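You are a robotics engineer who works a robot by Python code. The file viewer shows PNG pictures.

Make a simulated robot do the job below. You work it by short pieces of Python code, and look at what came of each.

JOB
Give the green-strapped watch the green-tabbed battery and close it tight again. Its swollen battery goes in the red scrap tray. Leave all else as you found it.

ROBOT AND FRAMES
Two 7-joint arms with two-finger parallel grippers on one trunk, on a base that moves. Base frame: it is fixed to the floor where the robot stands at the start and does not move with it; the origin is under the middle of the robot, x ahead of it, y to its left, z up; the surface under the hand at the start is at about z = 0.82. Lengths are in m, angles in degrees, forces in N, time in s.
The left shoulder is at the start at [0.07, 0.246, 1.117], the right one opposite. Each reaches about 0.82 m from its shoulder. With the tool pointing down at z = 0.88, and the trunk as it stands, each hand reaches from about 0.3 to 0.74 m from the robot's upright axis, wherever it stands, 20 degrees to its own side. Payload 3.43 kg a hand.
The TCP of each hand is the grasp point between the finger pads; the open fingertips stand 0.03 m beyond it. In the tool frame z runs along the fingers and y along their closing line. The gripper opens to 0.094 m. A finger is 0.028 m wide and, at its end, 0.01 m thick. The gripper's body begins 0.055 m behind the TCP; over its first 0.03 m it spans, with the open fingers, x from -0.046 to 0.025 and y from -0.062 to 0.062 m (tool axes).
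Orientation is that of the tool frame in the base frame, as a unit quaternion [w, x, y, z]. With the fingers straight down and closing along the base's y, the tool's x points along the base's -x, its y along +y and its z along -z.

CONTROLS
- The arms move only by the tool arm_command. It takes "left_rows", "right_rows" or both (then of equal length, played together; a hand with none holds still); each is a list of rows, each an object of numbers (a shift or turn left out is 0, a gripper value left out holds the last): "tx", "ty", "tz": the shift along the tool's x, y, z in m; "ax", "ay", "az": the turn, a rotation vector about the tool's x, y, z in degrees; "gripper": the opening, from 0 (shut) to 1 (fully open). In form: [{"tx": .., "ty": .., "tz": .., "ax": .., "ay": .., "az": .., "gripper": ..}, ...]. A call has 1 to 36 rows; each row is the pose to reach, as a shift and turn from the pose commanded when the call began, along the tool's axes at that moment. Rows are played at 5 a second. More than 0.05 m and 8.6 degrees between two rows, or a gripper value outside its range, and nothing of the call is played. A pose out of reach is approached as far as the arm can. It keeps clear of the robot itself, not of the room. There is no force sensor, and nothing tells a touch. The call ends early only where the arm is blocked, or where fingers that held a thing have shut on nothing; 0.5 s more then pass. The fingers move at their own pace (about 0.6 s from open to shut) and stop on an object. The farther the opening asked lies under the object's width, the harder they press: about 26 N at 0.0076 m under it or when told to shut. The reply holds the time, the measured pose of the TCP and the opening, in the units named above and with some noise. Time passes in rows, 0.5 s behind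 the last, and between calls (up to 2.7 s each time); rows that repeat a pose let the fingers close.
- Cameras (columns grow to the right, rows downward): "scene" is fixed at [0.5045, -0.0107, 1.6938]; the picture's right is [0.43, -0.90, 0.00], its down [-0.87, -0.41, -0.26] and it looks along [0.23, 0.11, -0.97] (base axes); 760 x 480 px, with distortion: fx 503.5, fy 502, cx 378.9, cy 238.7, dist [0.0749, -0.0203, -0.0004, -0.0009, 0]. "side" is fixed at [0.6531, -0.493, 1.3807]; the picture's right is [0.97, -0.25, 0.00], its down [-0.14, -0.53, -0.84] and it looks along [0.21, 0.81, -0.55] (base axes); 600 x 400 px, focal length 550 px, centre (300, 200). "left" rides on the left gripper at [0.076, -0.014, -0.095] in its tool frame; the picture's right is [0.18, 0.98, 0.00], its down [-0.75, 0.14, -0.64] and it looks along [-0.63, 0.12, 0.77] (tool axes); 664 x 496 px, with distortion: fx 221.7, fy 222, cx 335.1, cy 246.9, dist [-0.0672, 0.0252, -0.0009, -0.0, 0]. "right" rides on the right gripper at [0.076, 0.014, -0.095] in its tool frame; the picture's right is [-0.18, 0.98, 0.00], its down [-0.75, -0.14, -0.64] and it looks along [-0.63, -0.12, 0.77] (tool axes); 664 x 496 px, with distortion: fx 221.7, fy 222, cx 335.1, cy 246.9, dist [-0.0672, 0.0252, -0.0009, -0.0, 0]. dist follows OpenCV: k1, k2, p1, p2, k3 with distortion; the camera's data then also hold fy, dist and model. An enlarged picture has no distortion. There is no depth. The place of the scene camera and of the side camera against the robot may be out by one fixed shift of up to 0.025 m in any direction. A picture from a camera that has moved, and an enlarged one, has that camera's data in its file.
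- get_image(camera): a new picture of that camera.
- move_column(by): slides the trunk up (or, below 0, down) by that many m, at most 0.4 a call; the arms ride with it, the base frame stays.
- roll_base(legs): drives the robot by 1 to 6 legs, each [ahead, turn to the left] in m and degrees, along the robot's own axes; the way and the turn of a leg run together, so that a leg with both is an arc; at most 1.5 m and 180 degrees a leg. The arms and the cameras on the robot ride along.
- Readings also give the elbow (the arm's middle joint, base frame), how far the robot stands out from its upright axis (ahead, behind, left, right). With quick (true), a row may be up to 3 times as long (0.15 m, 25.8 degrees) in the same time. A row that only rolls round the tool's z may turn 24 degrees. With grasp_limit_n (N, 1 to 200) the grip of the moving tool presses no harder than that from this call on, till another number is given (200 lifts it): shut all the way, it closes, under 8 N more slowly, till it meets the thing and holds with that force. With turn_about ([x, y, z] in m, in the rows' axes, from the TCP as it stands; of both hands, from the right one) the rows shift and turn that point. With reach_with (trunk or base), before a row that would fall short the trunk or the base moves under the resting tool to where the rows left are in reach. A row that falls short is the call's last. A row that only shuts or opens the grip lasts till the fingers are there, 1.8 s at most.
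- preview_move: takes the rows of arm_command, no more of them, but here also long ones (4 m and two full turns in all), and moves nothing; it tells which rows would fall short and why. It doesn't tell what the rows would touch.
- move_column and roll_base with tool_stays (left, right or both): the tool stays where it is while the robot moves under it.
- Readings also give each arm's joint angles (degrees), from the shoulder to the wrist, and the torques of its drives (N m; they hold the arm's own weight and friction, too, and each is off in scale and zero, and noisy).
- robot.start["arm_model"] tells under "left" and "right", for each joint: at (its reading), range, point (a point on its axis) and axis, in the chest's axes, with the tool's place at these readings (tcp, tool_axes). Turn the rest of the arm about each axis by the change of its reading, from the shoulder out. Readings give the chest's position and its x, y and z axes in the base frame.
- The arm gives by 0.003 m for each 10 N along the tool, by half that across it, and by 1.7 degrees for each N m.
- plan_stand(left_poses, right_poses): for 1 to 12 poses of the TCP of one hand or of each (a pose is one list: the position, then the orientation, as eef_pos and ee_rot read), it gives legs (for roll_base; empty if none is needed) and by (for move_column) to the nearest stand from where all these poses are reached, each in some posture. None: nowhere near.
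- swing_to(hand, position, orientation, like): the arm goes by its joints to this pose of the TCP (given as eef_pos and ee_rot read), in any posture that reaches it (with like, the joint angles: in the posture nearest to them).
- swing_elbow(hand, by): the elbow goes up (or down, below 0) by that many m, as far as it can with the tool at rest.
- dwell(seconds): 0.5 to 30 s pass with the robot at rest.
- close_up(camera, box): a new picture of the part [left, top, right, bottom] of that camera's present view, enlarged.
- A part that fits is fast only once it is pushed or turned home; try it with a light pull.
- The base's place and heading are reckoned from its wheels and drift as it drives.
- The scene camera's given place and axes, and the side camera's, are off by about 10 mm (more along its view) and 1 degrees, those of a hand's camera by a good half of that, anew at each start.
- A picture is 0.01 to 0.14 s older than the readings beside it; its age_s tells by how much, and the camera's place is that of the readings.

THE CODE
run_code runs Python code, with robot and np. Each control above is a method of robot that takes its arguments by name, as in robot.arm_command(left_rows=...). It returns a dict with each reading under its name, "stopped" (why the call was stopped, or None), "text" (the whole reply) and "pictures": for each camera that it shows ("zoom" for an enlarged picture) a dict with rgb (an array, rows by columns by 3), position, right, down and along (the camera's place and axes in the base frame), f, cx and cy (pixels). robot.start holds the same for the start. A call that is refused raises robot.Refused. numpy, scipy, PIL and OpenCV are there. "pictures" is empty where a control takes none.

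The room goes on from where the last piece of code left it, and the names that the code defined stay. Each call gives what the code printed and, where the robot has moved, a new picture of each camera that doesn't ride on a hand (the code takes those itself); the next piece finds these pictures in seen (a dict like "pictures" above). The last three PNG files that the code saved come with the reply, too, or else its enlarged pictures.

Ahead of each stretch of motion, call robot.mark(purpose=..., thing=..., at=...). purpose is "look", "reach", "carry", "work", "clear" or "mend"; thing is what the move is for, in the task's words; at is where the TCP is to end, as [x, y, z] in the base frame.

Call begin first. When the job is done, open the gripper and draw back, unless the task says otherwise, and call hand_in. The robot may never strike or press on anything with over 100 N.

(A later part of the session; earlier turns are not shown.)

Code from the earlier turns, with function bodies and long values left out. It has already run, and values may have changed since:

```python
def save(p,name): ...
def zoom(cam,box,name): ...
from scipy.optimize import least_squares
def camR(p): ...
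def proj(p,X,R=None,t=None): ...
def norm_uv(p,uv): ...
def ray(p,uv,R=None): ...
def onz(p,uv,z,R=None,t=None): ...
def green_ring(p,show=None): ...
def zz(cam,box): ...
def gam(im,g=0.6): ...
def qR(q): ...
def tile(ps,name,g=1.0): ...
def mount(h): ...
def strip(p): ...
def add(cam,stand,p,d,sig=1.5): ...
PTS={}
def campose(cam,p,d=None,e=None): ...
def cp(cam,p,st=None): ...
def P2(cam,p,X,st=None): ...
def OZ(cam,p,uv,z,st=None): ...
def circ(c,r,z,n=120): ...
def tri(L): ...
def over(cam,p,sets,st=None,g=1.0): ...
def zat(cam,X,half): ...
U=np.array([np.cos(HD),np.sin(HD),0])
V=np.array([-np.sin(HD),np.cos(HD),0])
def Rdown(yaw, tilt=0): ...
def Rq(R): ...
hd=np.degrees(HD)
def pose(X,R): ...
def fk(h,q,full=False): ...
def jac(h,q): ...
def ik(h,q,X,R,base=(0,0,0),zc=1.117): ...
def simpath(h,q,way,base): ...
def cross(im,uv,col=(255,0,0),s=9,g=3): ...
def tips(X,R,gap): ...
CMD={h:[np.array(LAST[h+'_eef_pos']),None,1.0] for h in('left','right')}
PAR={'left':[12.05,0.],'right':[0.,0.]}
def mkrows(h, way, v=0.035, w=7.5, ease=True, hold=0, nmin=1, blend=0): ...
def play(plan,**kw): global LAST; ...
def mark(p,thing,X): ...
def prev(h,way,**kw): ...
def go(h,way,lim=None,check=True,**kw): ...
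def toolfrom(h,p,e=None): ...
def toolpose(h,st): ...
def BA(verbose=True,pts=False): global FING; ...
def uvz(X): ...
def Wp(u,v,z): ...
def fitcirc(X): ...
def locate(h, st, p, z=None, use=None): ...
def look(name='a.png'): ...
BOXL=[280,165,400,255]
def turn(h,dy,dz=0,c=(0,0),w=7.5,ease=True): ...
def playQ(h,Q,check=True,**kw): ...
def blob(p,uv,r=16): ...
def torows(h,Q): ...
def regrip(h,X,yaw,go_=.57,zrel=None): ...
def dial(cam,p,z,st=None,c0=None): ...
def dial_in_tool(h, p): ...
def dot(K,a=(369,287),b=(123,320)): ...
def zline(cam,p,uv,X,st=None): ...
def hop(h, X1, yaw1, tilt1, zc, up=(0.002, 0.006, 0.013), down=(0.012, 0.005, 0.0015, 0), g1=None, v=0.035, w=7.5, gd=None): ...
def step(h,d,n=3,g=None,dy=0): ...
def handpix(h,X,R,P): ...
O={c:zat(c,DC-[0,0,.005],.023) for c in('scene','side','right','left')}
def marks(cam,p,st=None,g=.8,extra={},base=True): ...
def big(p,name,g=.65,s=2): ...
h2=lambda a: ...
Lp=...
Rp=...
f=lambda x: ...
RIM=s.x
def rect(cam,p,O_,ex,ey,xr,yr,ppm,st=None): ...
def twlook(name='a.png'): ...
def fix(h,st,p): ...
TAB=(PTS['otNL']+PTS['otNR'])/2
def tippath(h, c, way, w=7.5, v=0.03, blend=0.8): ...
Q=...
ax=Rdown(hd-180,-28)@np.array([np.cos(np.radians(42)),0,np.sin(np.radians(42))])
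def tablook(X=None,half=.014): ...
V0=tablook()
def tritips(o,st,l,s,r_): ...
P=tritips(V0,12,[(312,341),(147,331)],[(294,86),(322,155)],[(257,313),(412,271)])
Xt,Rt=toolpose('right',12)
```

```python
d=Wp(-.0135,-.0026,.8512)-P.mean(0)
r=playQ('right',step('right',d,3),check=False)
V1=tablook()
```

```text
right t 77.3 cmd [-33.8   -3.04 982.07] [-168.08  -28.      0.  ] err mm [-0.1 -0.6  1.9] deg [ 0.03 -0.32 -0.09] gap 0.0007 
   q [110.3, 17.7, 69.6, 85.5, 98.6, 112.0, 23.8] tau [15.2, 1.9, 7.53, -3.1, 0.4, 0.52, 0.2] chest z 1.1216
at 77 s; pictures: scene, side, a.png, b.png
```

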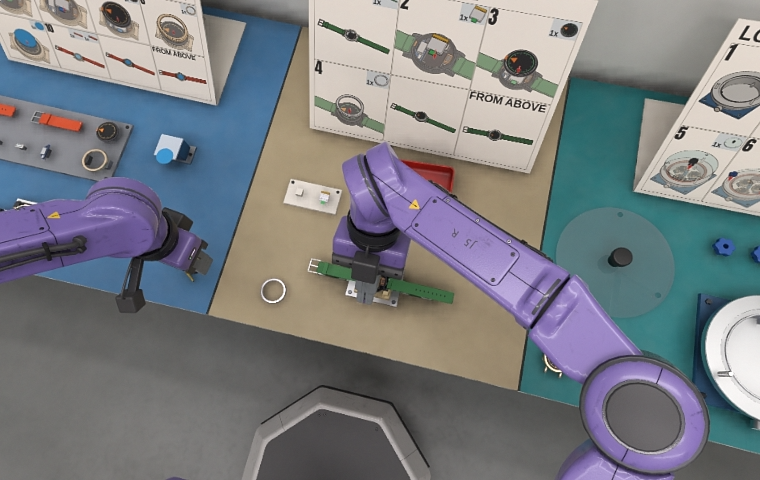

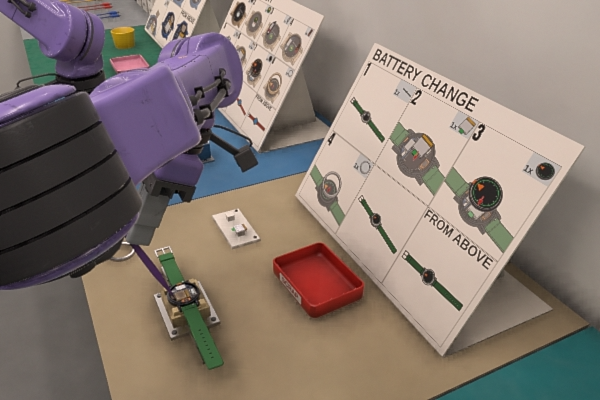

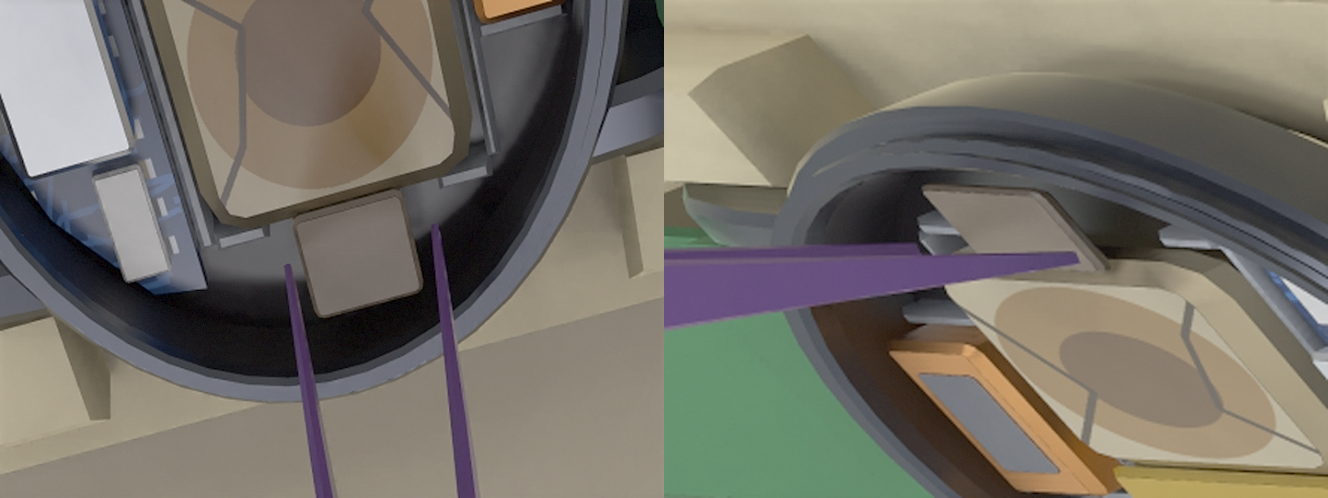

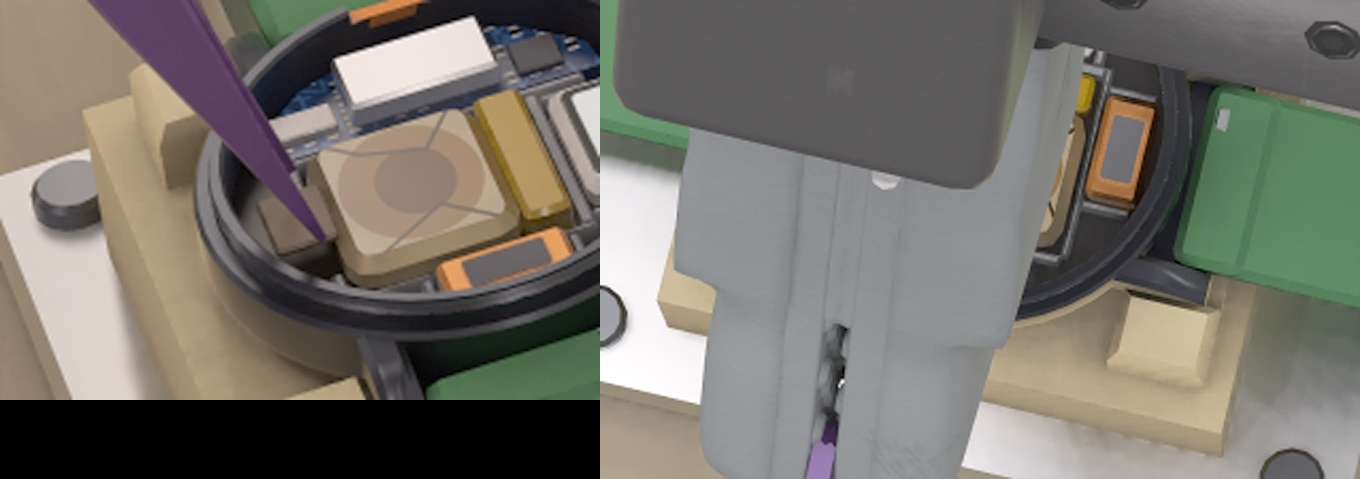

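```python
locate('left',13,V1['left'],use=dict(cR=(430,392),cL=(556,410),otNL=(377,191),otNR=(262,188)))
locate('right',13,V1['right'],use=dict(otNL=(320,318),otNR=(423,289),shNR=(129,151),shNL=(30,177),chip=(130,224)))
P=tritips(V1,13,[(414,258),(254,246)],[(294,168),(322,238)],[(288,265),(434,224)])
d=Wp(-.0134,-.0026,.8463)-P.mean(0); print(uvz(P.mean(0)),d*1000)
assert np.abs(d[:2]).max()<.0015
r=playQ('right',step('right',d,3),check=False)
V2=tablook()
```

```text
[-12.87   1.75 851.46] [0.12, 0.17, 0.18]
[-13.    -7.53 851.31] [0.18, 0.19, 0.28]
[[-12.93  -2.89 851.38]] [-0.51604672  0.18807813 -5.08387984]
right t 78.2 cmd [-34.26  -2.74 976.99] [-168.08  -28.      0.  ] err mm [-0.4  0.1  2.8] deg [ 0.12 -0.19 -0.12] gap 0.0007 
   q [109.8, 17.8, 69.5, 85.8, 98.5, 111.3, 24.2] tau [15.71, 2.33, 7.16, -3.2, 0.3, 0.76, 0.11] chest z 1.1216
at 78 s; pictures: scene, side, a.png, b.png
```

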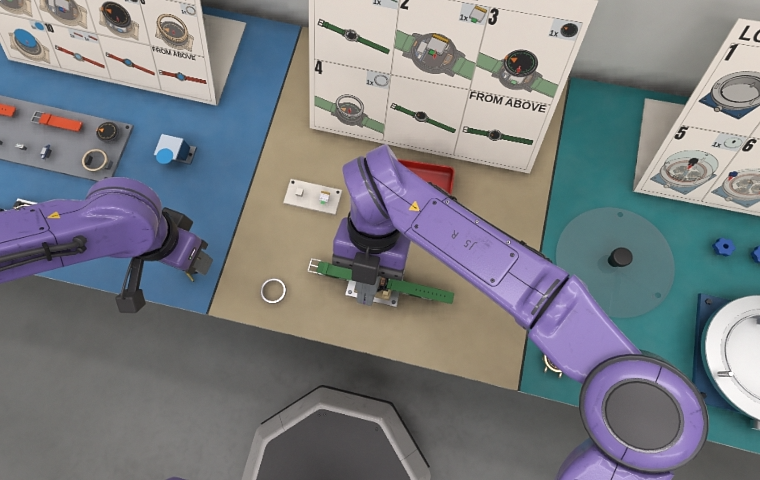

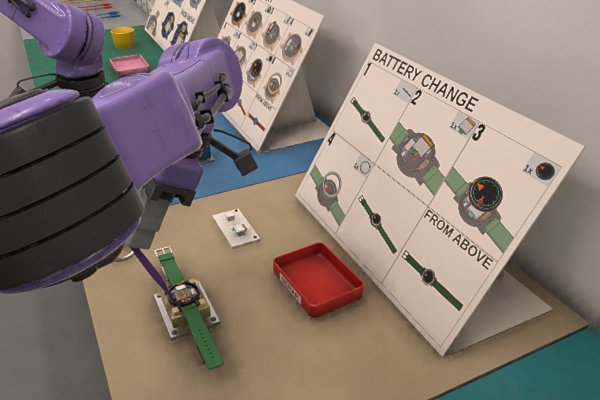

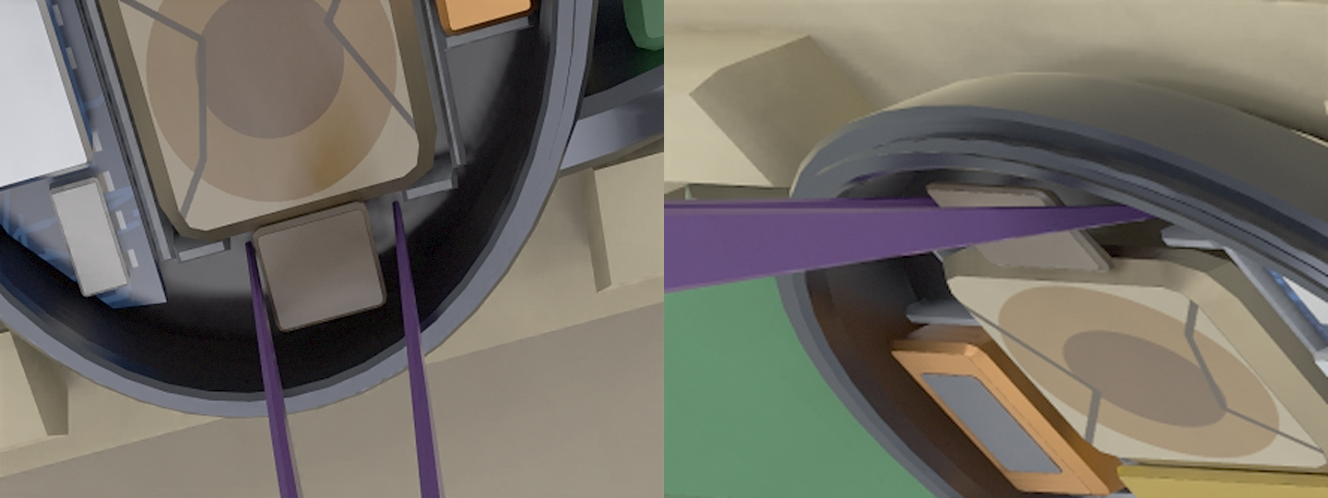

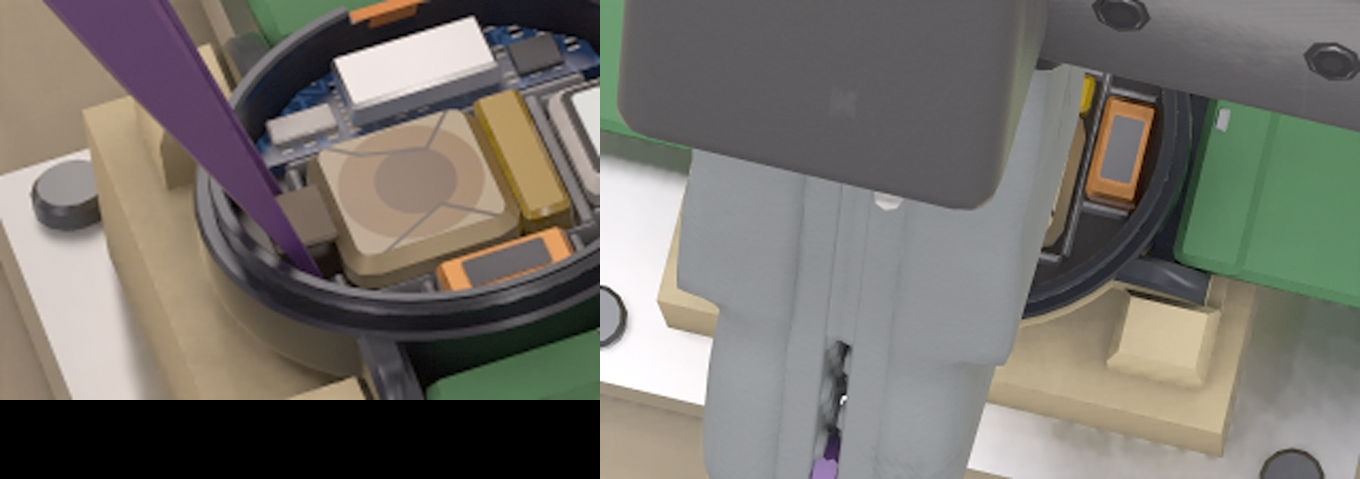

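```python
mark('work','slide the grip down the tweezers to pinch the tab',CMD['right'][0]+ax*.024)
Q=step('right',ax*.004,3); Q=np.vstack([np.r_[CMD['right'][0],PAR['right'],0],Q])
r=playQ('right',Q,check=False,grasp_limit_n=1.5)
V3=tablook(); g=zat('side',CMD['right'][0]+CMD['right'][1]@[-.01,0,.03],.025); T4=(zz('right',[270,45,340,99]),); tile([g,T4[0]],'c.png',.7)
```

```text
right t 79.3 cmd [-32.89  -2.74 973.23] [-168.08  -28.      0.  ] err mm [-1.7  0.1  6.5] deg [ 0.08 -0.06 -0.22] gap 0.0007 
   q [109.6, 17.5, 69.3, 85.1, 98.6, 111.6, 23.7] tau [12.04, 1.38, 4.29, -4.19, -0.97, -0.6, -0.02] chest z 1.1213
at 79 s; pictures: scene, side, a.png, b.png, c.png
```

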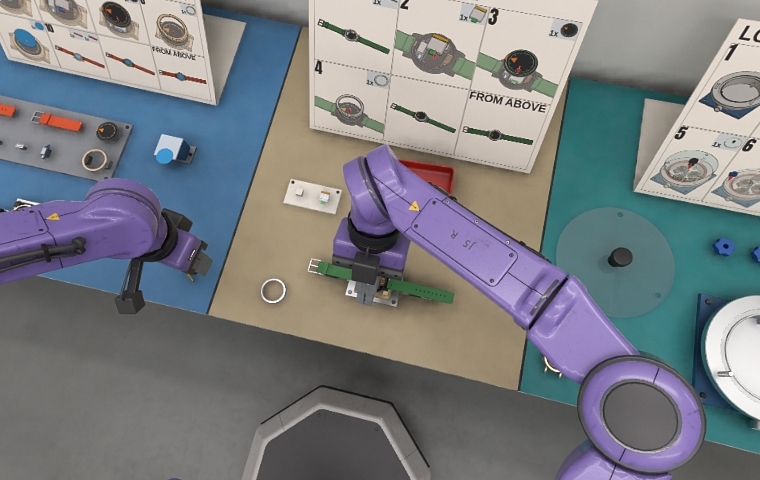

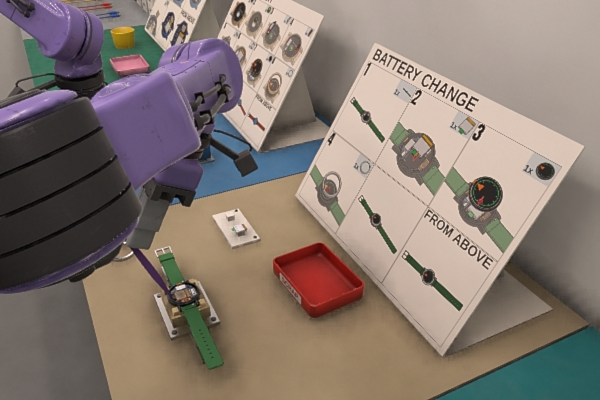

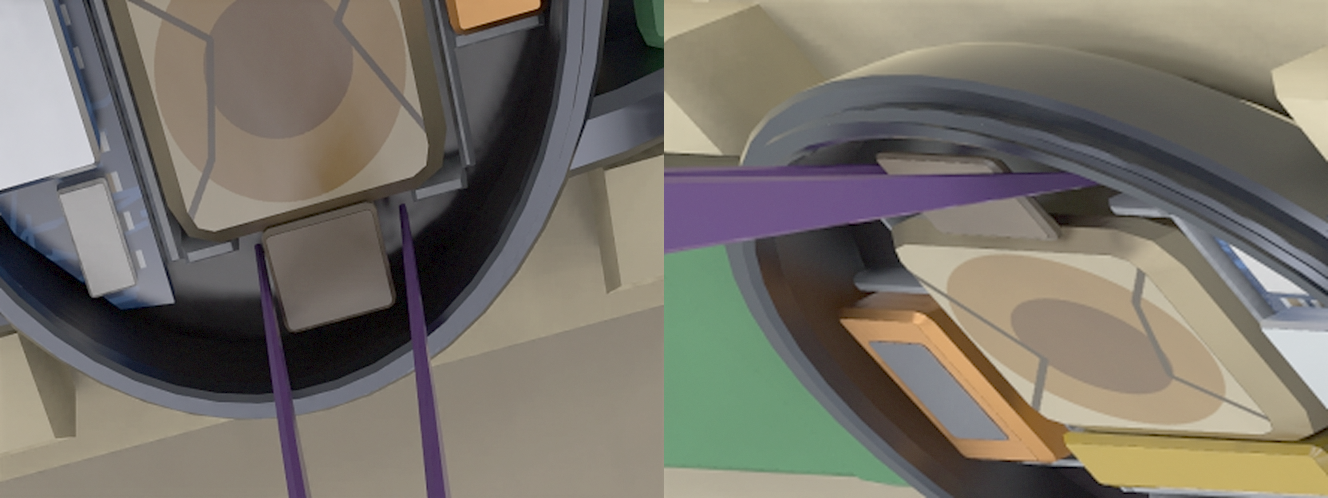

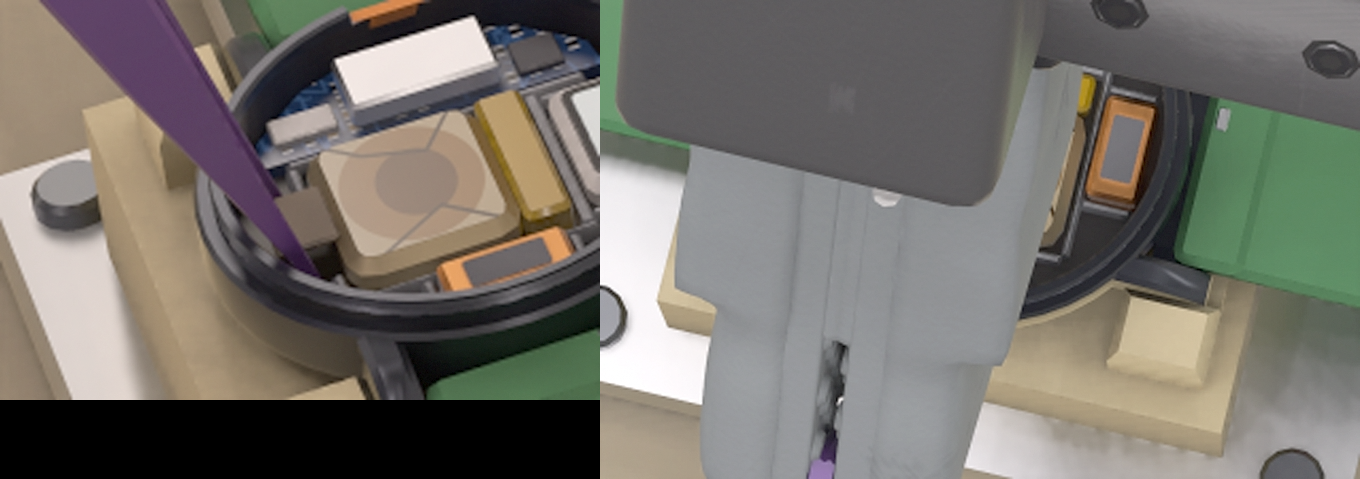

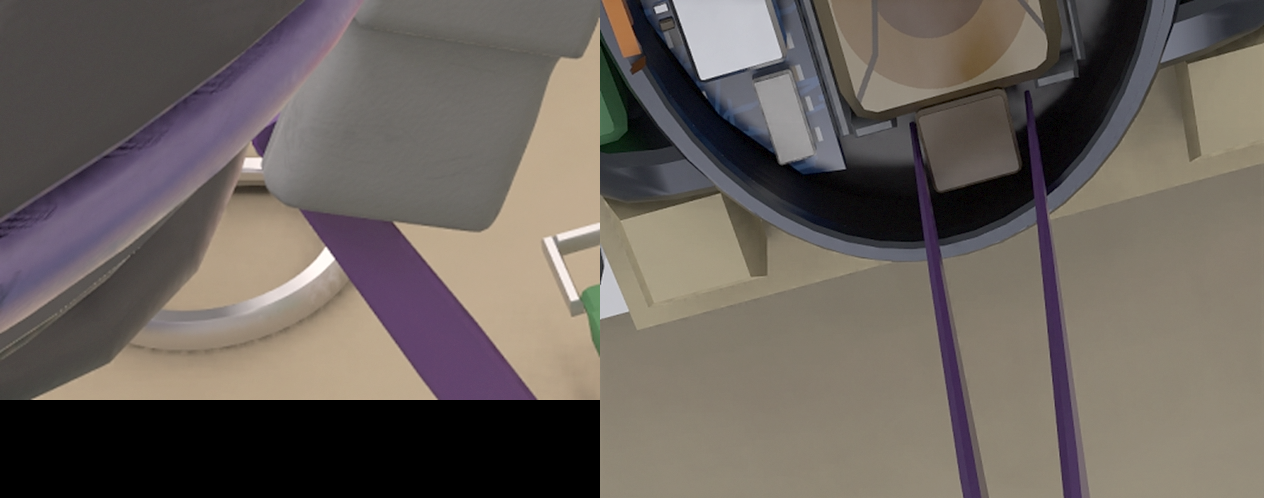

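```python
print(r['text'])
mark('mend','take the load off the tweezers',CMD['right'][0]-ax*.0037)
Q=step('right',-ax*.0037,2); Q=np.vstack([Q,Q[-1]]); rows=torows('right',Q); rows[-1]['gripper']=0.0
r=play({'right':(rows,Q)},grasp_limit_n=1.5)
V4=tablook(); save(zz('left',BOXL),'c.png'); print(r['left_finger_gap'],r['left_eef_pos'])
```

```text
clock: 79.3
left_eef_pos: [0.542, 0.3549, 0.9447]
left_ee_rot: [0.0, -0.037, 0.999, -0.001]
left_finger_gap: 0.0344
left_joint angles: [151.7, 47.2, 22.3, 124.3, -43.9, -70.7, 57.7]
left_joint torques: [12.42, -4.47, 8.02, -3.03, 0.08, 0.05, 0.0]
left_elbow: [0.2818, 0.4998, 1.2874]
right_eef_pos: [0.6155, 0.0819, 0.9797]
right_ee_rot: [0.024, 0.965, 0.099, -0.24]
right_finger_gap: 0.0007
right_joint angles: [109.6, 17.5, 69.3, 85.1, 98.6, 111.6, 23.7]
right_joint torques: [12.04, 1.38, 4.29, -4.19, -0.97, -0.6, -0.02]
right_elbow: [0.591, -0.2068, 1.2061]
right joints allow a turn about the tool's z of: [150.0, -190.0]
trunk travel left (down, up): [-0.701, 0.139]
robot x, y, heading: [0.1882, 0.02, 11.9]
stands out: [0.576, 0.272, 0.531, 0.38]
chest position: [0.1878, 0.0193, 1.1213]
chest axes: [[0.978, 0.2086, 0.0014], [-0.2086, 0.978, -0.0001], [-0.0014, -0.0002, 1.0]]
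right t 80.1 cmd [-34.16  -2.74 976.71] [-168.08  -28.      0.  ] err mm [-0.6  0.4  2.9] deg [ 0.17 -0.05 -0.36] gap 0.0007 
   q [109.7, 17.6, 69.4, 85.5, 98.6, 111.5, 24.0] tau [15.35, 1.8, 6.58, -3.22, -0.1, 0.18, 0.11] chest z 1.1209
0.0344 [0.5439, 0.3554, 0.9441]
at 80 s; pictures: scene, side, a.png, b.png, c.png
```

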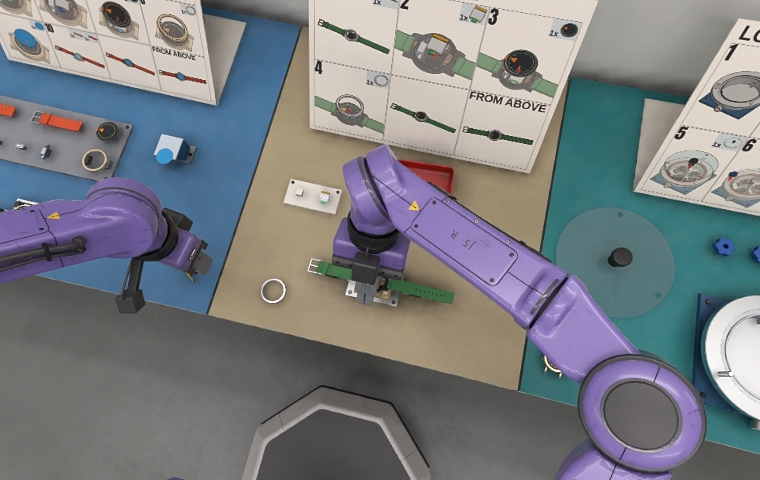

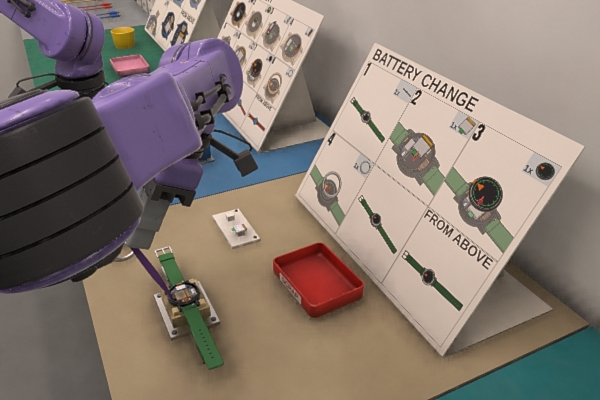

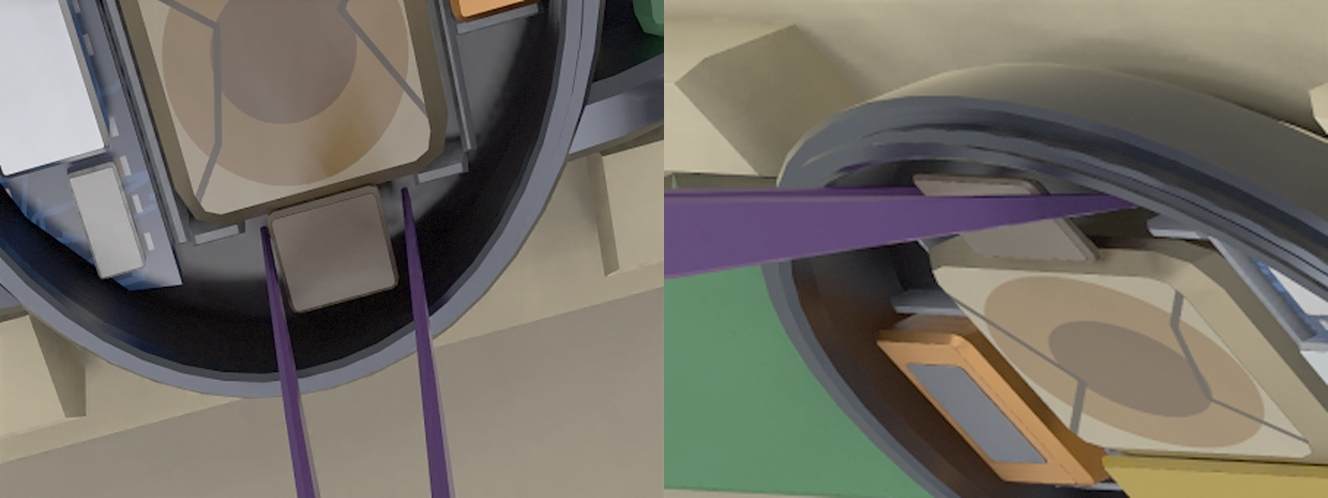

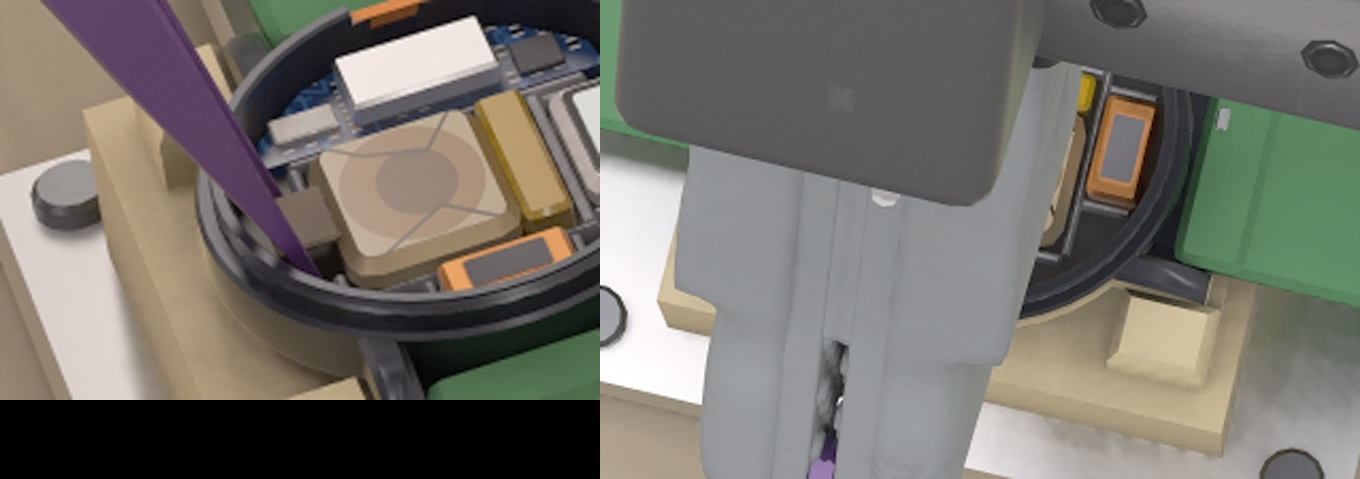

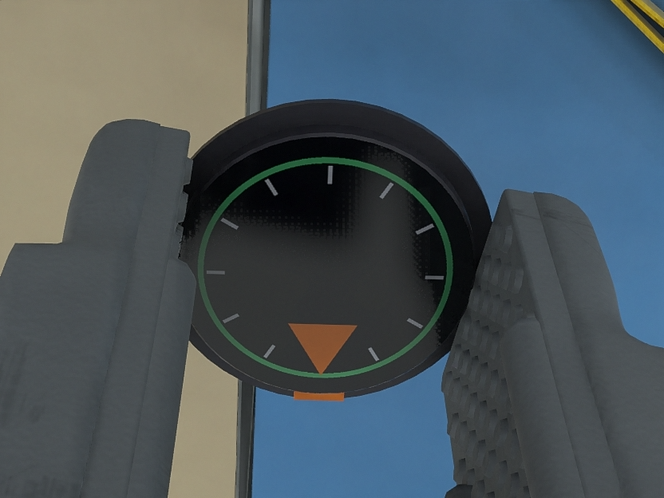

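```python
TIP=np.array([.07843,-.00004,.1076])
s=least_squares(lambda x:np.linalg.norm(np.vstack([OZ('left',O['left'],Lp,x[2],10),OZ('right',O['right'],Rp,x[2],10)])[:,:2]-x[:2],axis=1)-x[3],RIM,x_scale=.001); RIM=s.x; print(uvz(RIM[:3]),RIM[3])
locate('right',14,V4['right'],use=dict(otNL=(295,313),otNR=(399,284),shNR=(106,146),shNL=(5,175),chip=(106,221)))
print('rim',uvz(OZ('right',V4['right'],[(150,355),(210,372),(270,373),(330,366),(385,348),(450,305)],.8517,14)))
print('tips on floor',uvz(OZ('right',V4['right'],[(264,227),(404,188)],.8462,14)))
tipcmd=CMD['right'][0]+CMD['right'][1]@TIP; print('cmd tip',uvz(tipcmd))
Xt,Rt=toolpose('right',14); print('model tip',uvz(Xt+Rt@TIP))
OFFT=tipcmd-Wp(-.0132,-.0028,.8462)
def forkQ(L,yaw=None,w=6):
    # L: (u,v,z mm, alpha); subdivided where the turn is long
    y=hd-180 if yaw is None else yaw; t=CMD['right'][0]+CMD['right'][1]@TIP; tl=PAR['right'][1]; y0=PAR['right'][0]; Q=[]
    for u,v,z,al in L:
        t1=Wp(u/1000,v/1000,z/1000)+OFFT; tl1=42-al; n=max(1,int(np.ceil(abs(tl1-tl)/w)))
        for k in range(1,n+1):
            a=k/n; tt=tl+(tl1-tl)*a; Q.append(np.r_[t+(t1-t)*a-Rdown(y,tt)@TIP,y,tt,0])
        t,tl=t1,tl1
    return np.array(Q)
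Q=forkQ([(-17,0,848.3,74),(-12.6,0,851.5,55),(-9.4,0,846.9,55),(-4,-2.6,846.7,27),(3,-2.6,846.6,20),(3,-2.6,853,4),(3,-2.6,865,0)])
print(Q[:,4]); print(robot.preview_move(right_rows=torows('right',Q))['text'])
```

```text
[[  0.33  -0.06 851.68]] 0.0192645881916696
rim [[-15.81  10.09 851.7 ]
 [-17.53   6.76 851.7 ]
 [-18.42   3.1  851.7 ]
 [-18.89  -0.7  851.7 ]
 [-18.7   -4.35 851.7 ]
 [-17.34  -8.9  851.7 ]]
tips on floor [[-13.58   1.74 846.2 ]
 [-13.53  -7.27 846.2 ]]
cmd tip [[-15.42  -2.7  844.88]]
model tip [[-14.46  -2.53 845.49]]
[-32.         -27.25       -22.5        -17.75       -13.         -13.          -7.4         -1.8          3.8          9.4         15.          18.5
  22.          27.33333333  32.66666667  38.          42.        ]
every row is in reach
at 80 s; pictures: scene, side
```

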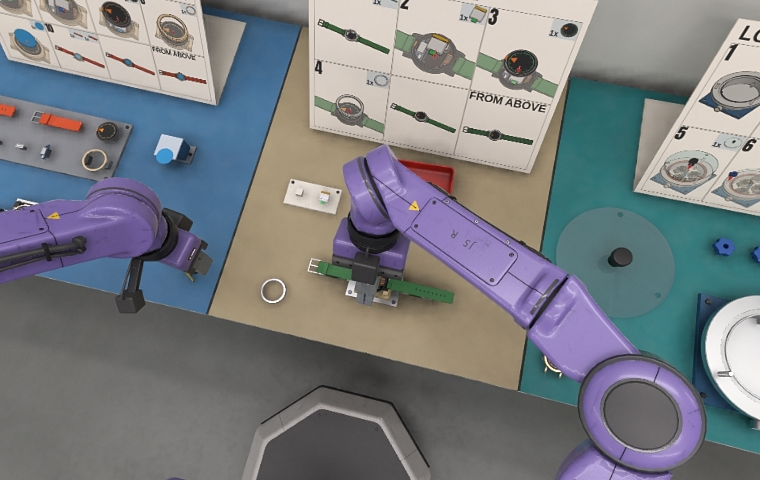

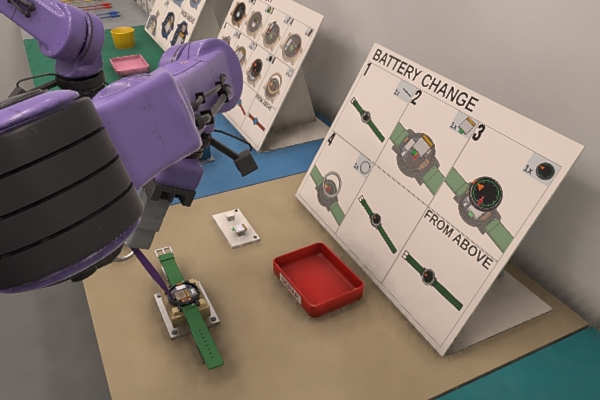

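```python
FY=hd-183
OFFT=tipcmd-Wp(-.0135,-.0027,.8459)
Q=forkQ([(-14.3,-2.7,848.5,71),(-16.2,-2.2,850.9,73),(-17.2,-0.3,851.3,75),(-17.4,-0.1,851.0,75)],FY); Q[0]=forkQ([(-14.3,-2.7,848.5,71)],hd-181)[0]
mark('work','pry the swollen battery up by its tab',Q[-1,:3])
r=playQ('right',Q,check=False)
def tablook(X=None,half=.016):
    X=TAB+U*.007+[0,0,.002] if X is None else X
    o={c:zat(c,X,half) for c in('right','left','side')}
    tile([o['right'],o['left'],o['side']],'a.png',.6); return o
V5=tablook()
```

```text
right t 81.1 cmd [-26.49   0.23 982.94] [-171.08  -33.      0.  ] err mm [1.8 0.5 1.6] deg [ 0.11 -0.12 -0.1 ] gap 0.0007 
   q [108.6, 15.8, 68.9, 79.7, 100.7, 116.3, 21.0] tau [15.6, 1.33, 6.8, -4.02, 0.52, 0.81, 0.07] chest z 1.1207
at 81 s; pictures: scene, side, a.png
```

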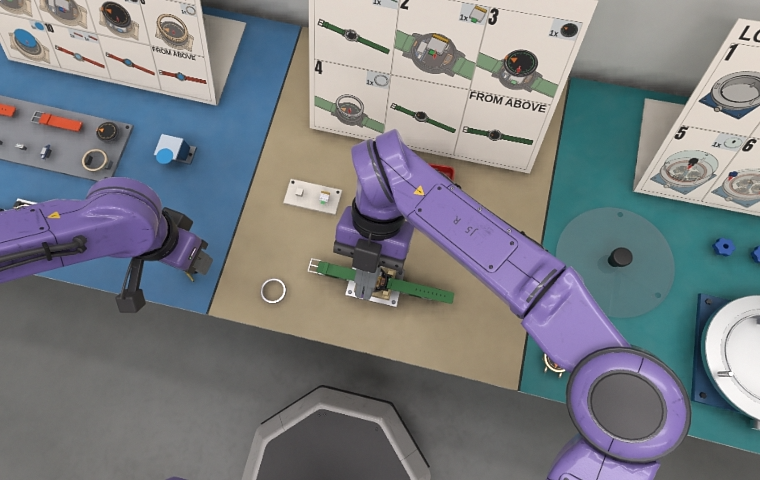

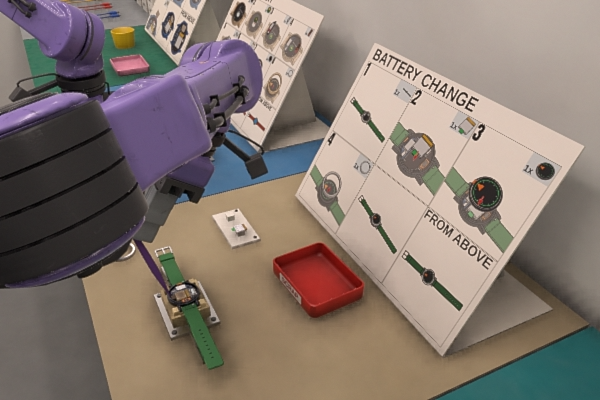

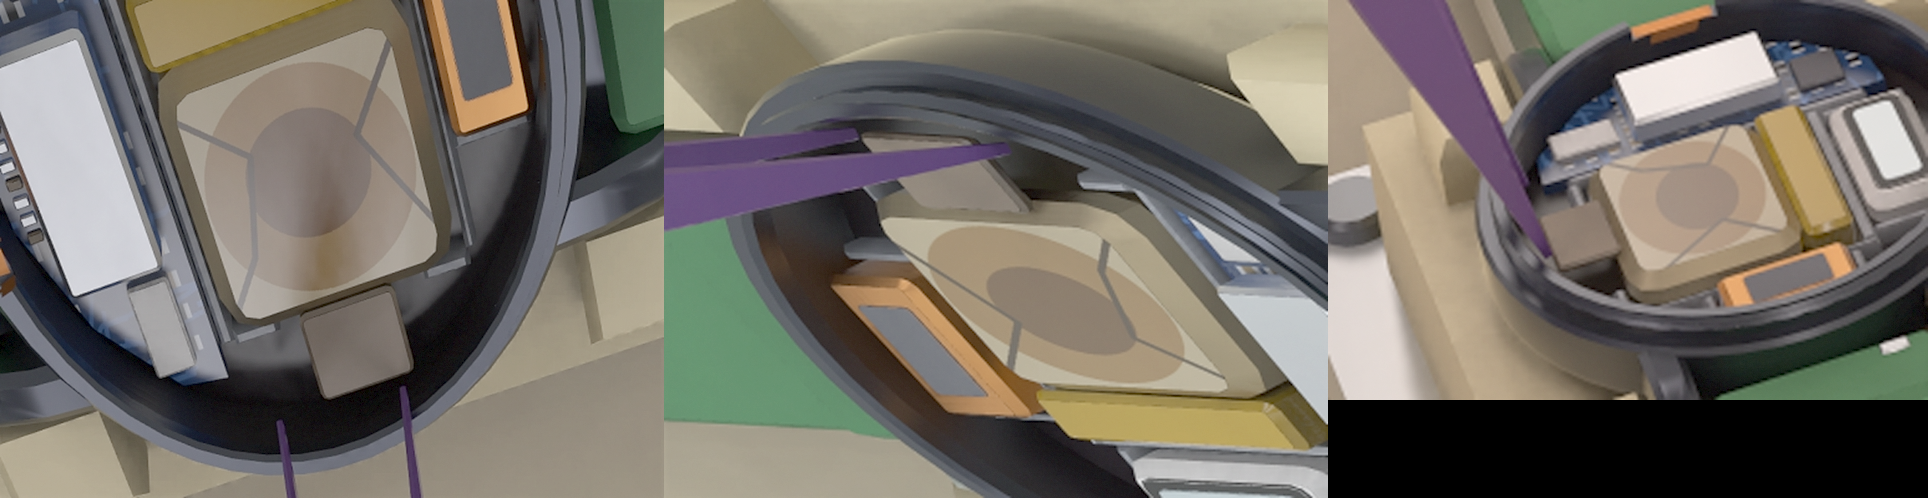

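```python
locate('left',15,V5['left'],use=dict(cR=(354,320),cL=(470,338),otNL=(303,139),otNR=(199,135)))
locate('right',15,V5['right'],use=dict(otNL=(326,400),otNR=(414,372),shNR=(160,269),shNL=(75,298),cR=(358,135),cL=(253,159)))
P=tritips(V5,15,[(346,149),(193,135)],[None,(221,257)],[(280,421),(403,388)])
Xt,Rt=toolpose('right',15); print((P-Xt)@Rt*1000)
```

```text
[-16.37   4.31 850.76] [0.04, 0.04]
[-16.93  -4.98 850.75] [0.09, 0.11, 0.11]
[[ 78.87040991  -4.60533328 106.91243075]
 [ 78.77513144   4.69999301 106.94219701]]
at 81 s; pictures: none, as the robot has not moved
```

```python
TIP=np.array([.0788,.00005,.1069])
def setoff(P): 
    global OFFT
    OFFT=CMD['right'][0]+CMD['right'][1]@TIP-np.atleast_2d(P).mean(0); print('OFFT',(np.array([OFFT@U,OFFT@V,OFFT[2]])*1000).round(2))
setoff(P)
Q=forkQ([(-16.95,-.2,849.8,75),(-16.9,-.1,848.4,75),(-16.3,-.1,848.2,72),(-15.7,-.1,848.3,69),(-15.3,-.1,848.8,66),(-15.0,-.1,849.3,63)],FY)
r=playQ('right',Q,check=False)
V6=tablook()
```

```text
OFFT [-1.99  0.1  -0.39]
right t 82.8 cmd [-52.19   1.9  976.95] [-171.08  -21.      0.  ] err mm [ 0.2 -1.4  1.2] deg [ 0.33  0.18 -0.12] gap 0.0007 
   q [111.0, 21.5, 71.8, 95.4, 96.8, 103.0, 37.0] tau [15.06, 1.2, 7.69, -3.48, 0.35, 0.54, 0.18] chest z 1.1207
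at 83 s; pictures: scene, side, a.png
```

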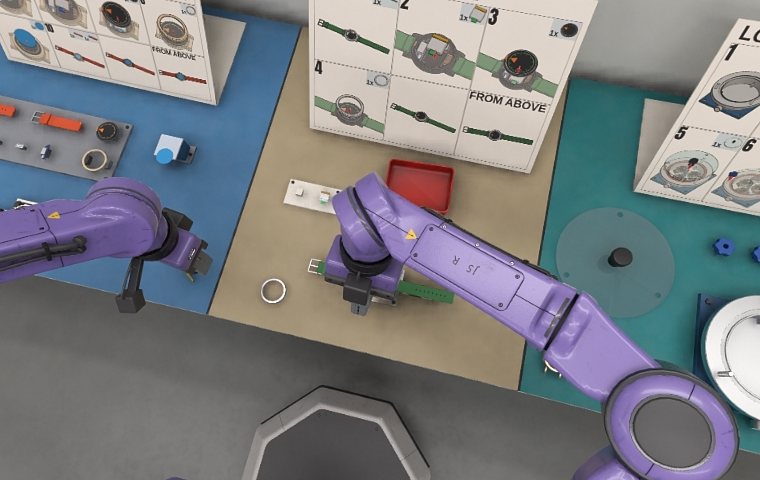

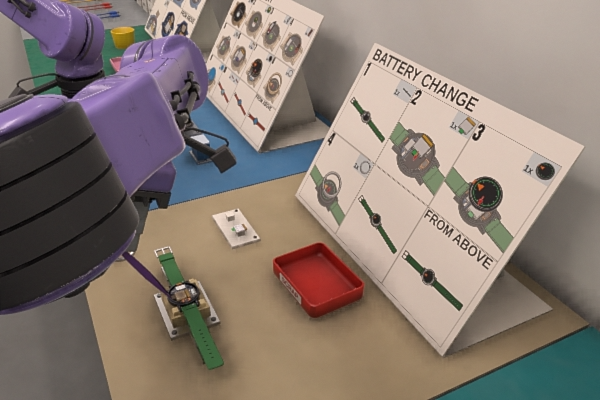

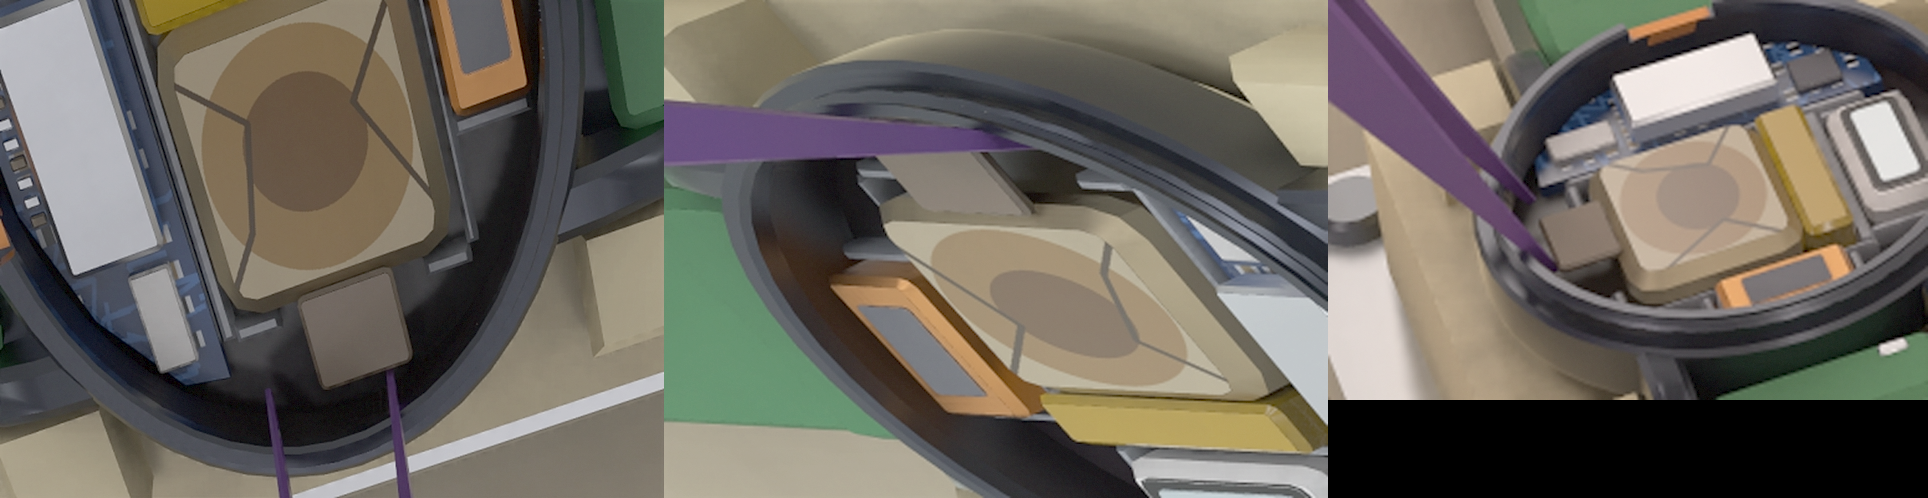

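```python
Xt,Rt=locate('right',16,V6['right'],use=dict(shNR=(160,246),shNL=(74,276),chip=(163,321),mNL=(464,74),mNR=(510,62)))
X,e=tri([('right',V6['right'],(268,390),16),('side',V6['side'],(207+2,201),0)]); print(uvz(X),e,uvz(Xt+Rt@TIP))
Pm=X+Rt@[0,.00465,0]; print(uvz(Pm))
```

```text
[[-15.76   4.83 848.41]] [np.float64(0.09), np.float64(0.09)] [[-15.73   0.18 850.08]]
[[-15.99   0.18 848.38]]
at 83 s; pictures: none, as the robot has not moved
```

```python
setoff(Pm)
Q=forkQ([(-15.5,.2,848.8,62),(-14.9,.2,849.4,60.5),(-14.2,.2,850.2,58.5),(-13.5,.2,851.0,56.5),(-12.8,.2,851.4,55.5),(-12.3,.2,851.5,55)],FY)
r=playQ('right',Q,check=False)
V7=tablook()
```

```text
OFFT [-1.   -0.18  0.53]
right t 84.4 cmd [-65.96   2.83 973.92] [-171.08  -13.      0.  ] err mm [-0.6  1.   1.4] deg [ 0.2  -0.09 -0.17] gap 0.0007 
   q [113.1, 23.6, 72.5, 103.8, 92.5, 96.8, 46.3] tau [14.18, 0.88, 7.58, -3.43, 0.13, 0.52, 0.21] chest z 1.1207
at 85 s; pictures: scene, side, a.png
```

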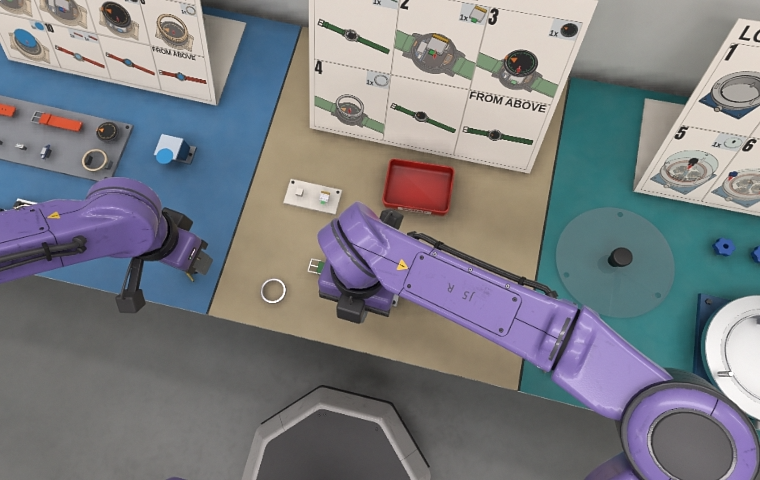

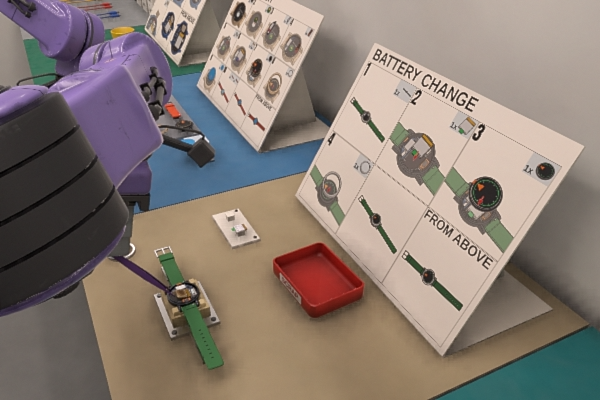

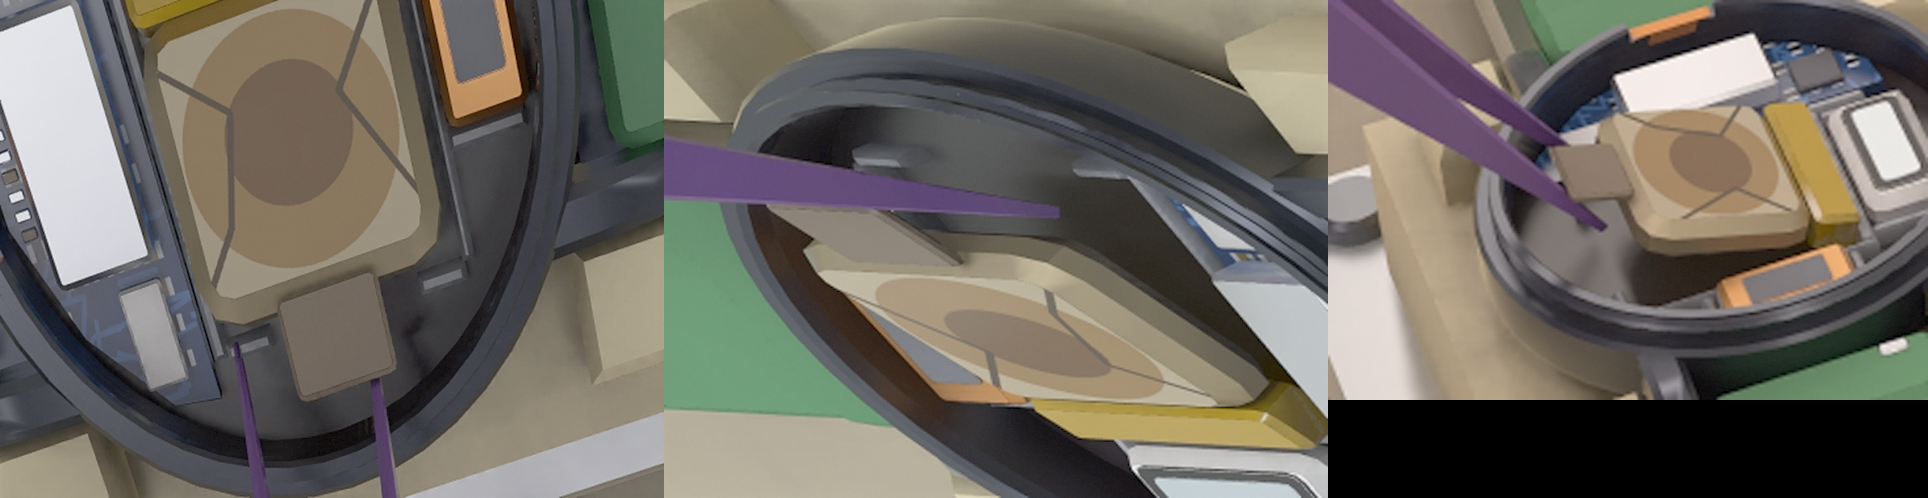

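```python
Xt,Rt=locate('right',17,V7['right'],use=dict(shNR=(146,258),shNL=(62,287),chip=(152,336),mNL=(460,83),mNR=(506,72)))
X,e=tri([('right',V7['right'],(397,372),17),('side',V7['side'],(240+2,199),0)]); print('tab',uvz(X),e)
XB_=Xt+Rt@(TIP+[0,.00465,0]); print(uvz(XB_)); uvB=P2('right',V7['right'],XB_,17)[0]+(np.array([236,344])-P2('right',V7['right'],Xt+Rt@(TIP-[0,.00465,0]),17)[0])
X,e=tri([('right',V7['right'],uvB,17),('side',V7['side'],(277+2,228),0)]); Pm=X-Rt@[0,.00465,0]; print('mid',uvz(Pm),e)
for n,a,b in[('cR',(339,91),(411,187)),('cL',(231,112),(392,136))]: print(n,uvz(tri([('right',V7['right'],a,17),('side',V7['side'],np.array(b)+[2,0],0)])[0]))
```

```text
tab [[-14.59  -6.03 857.11]] [np.float64(0.12), np.float64(0.12)]
[[-11.94  -4.79 852.22]]
mid [[-11.63   0.02 851.56]] [np.float64(0.01), np.float64(0.01)]
cR [[ -0.84  -6.42 853.12]]
cL [[ -0.26   0.72 852.81]]
at 85 s; pictures: none, as the robot has not moved
```

```python
setoff(Pm)
Q=forkQ([(-10.6,-.2,850.1,55),(-9.3,-.5,848.2,55),(-8.2,-.7,847.1,53),(-7.0,-.8,846.9,46),(-5.6,-1.2,846.8,38),(-4,-2.0,846.8,30)],FY,w=4)
mark('work','slide the tweezers under the swollen battery',Q[-1,:3])
r=playQ('right',Q)
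V8=tablook(TAB+U*.011+[0,0,.002],.018)
```

```text
OFFT [-1.66 -0.    0.47]
right t 86.9 cmd [-104.83    3.25  935.45] [-171.08   12.      0.  ] err mm [ 0.7 -0.8 -0.2] deg [ 0.25 -0.06 -0.25] gap 0.0007 
   q [118.6, 22.8, 67.9, 126.5, 70.0, 81.8, 80.0] tau [12.31, 1.73, 6.72, -3.47, -0.12, 0.43, -0.03] chest z 1.1221
at 87 s; pictures: scene, side, a.png
```

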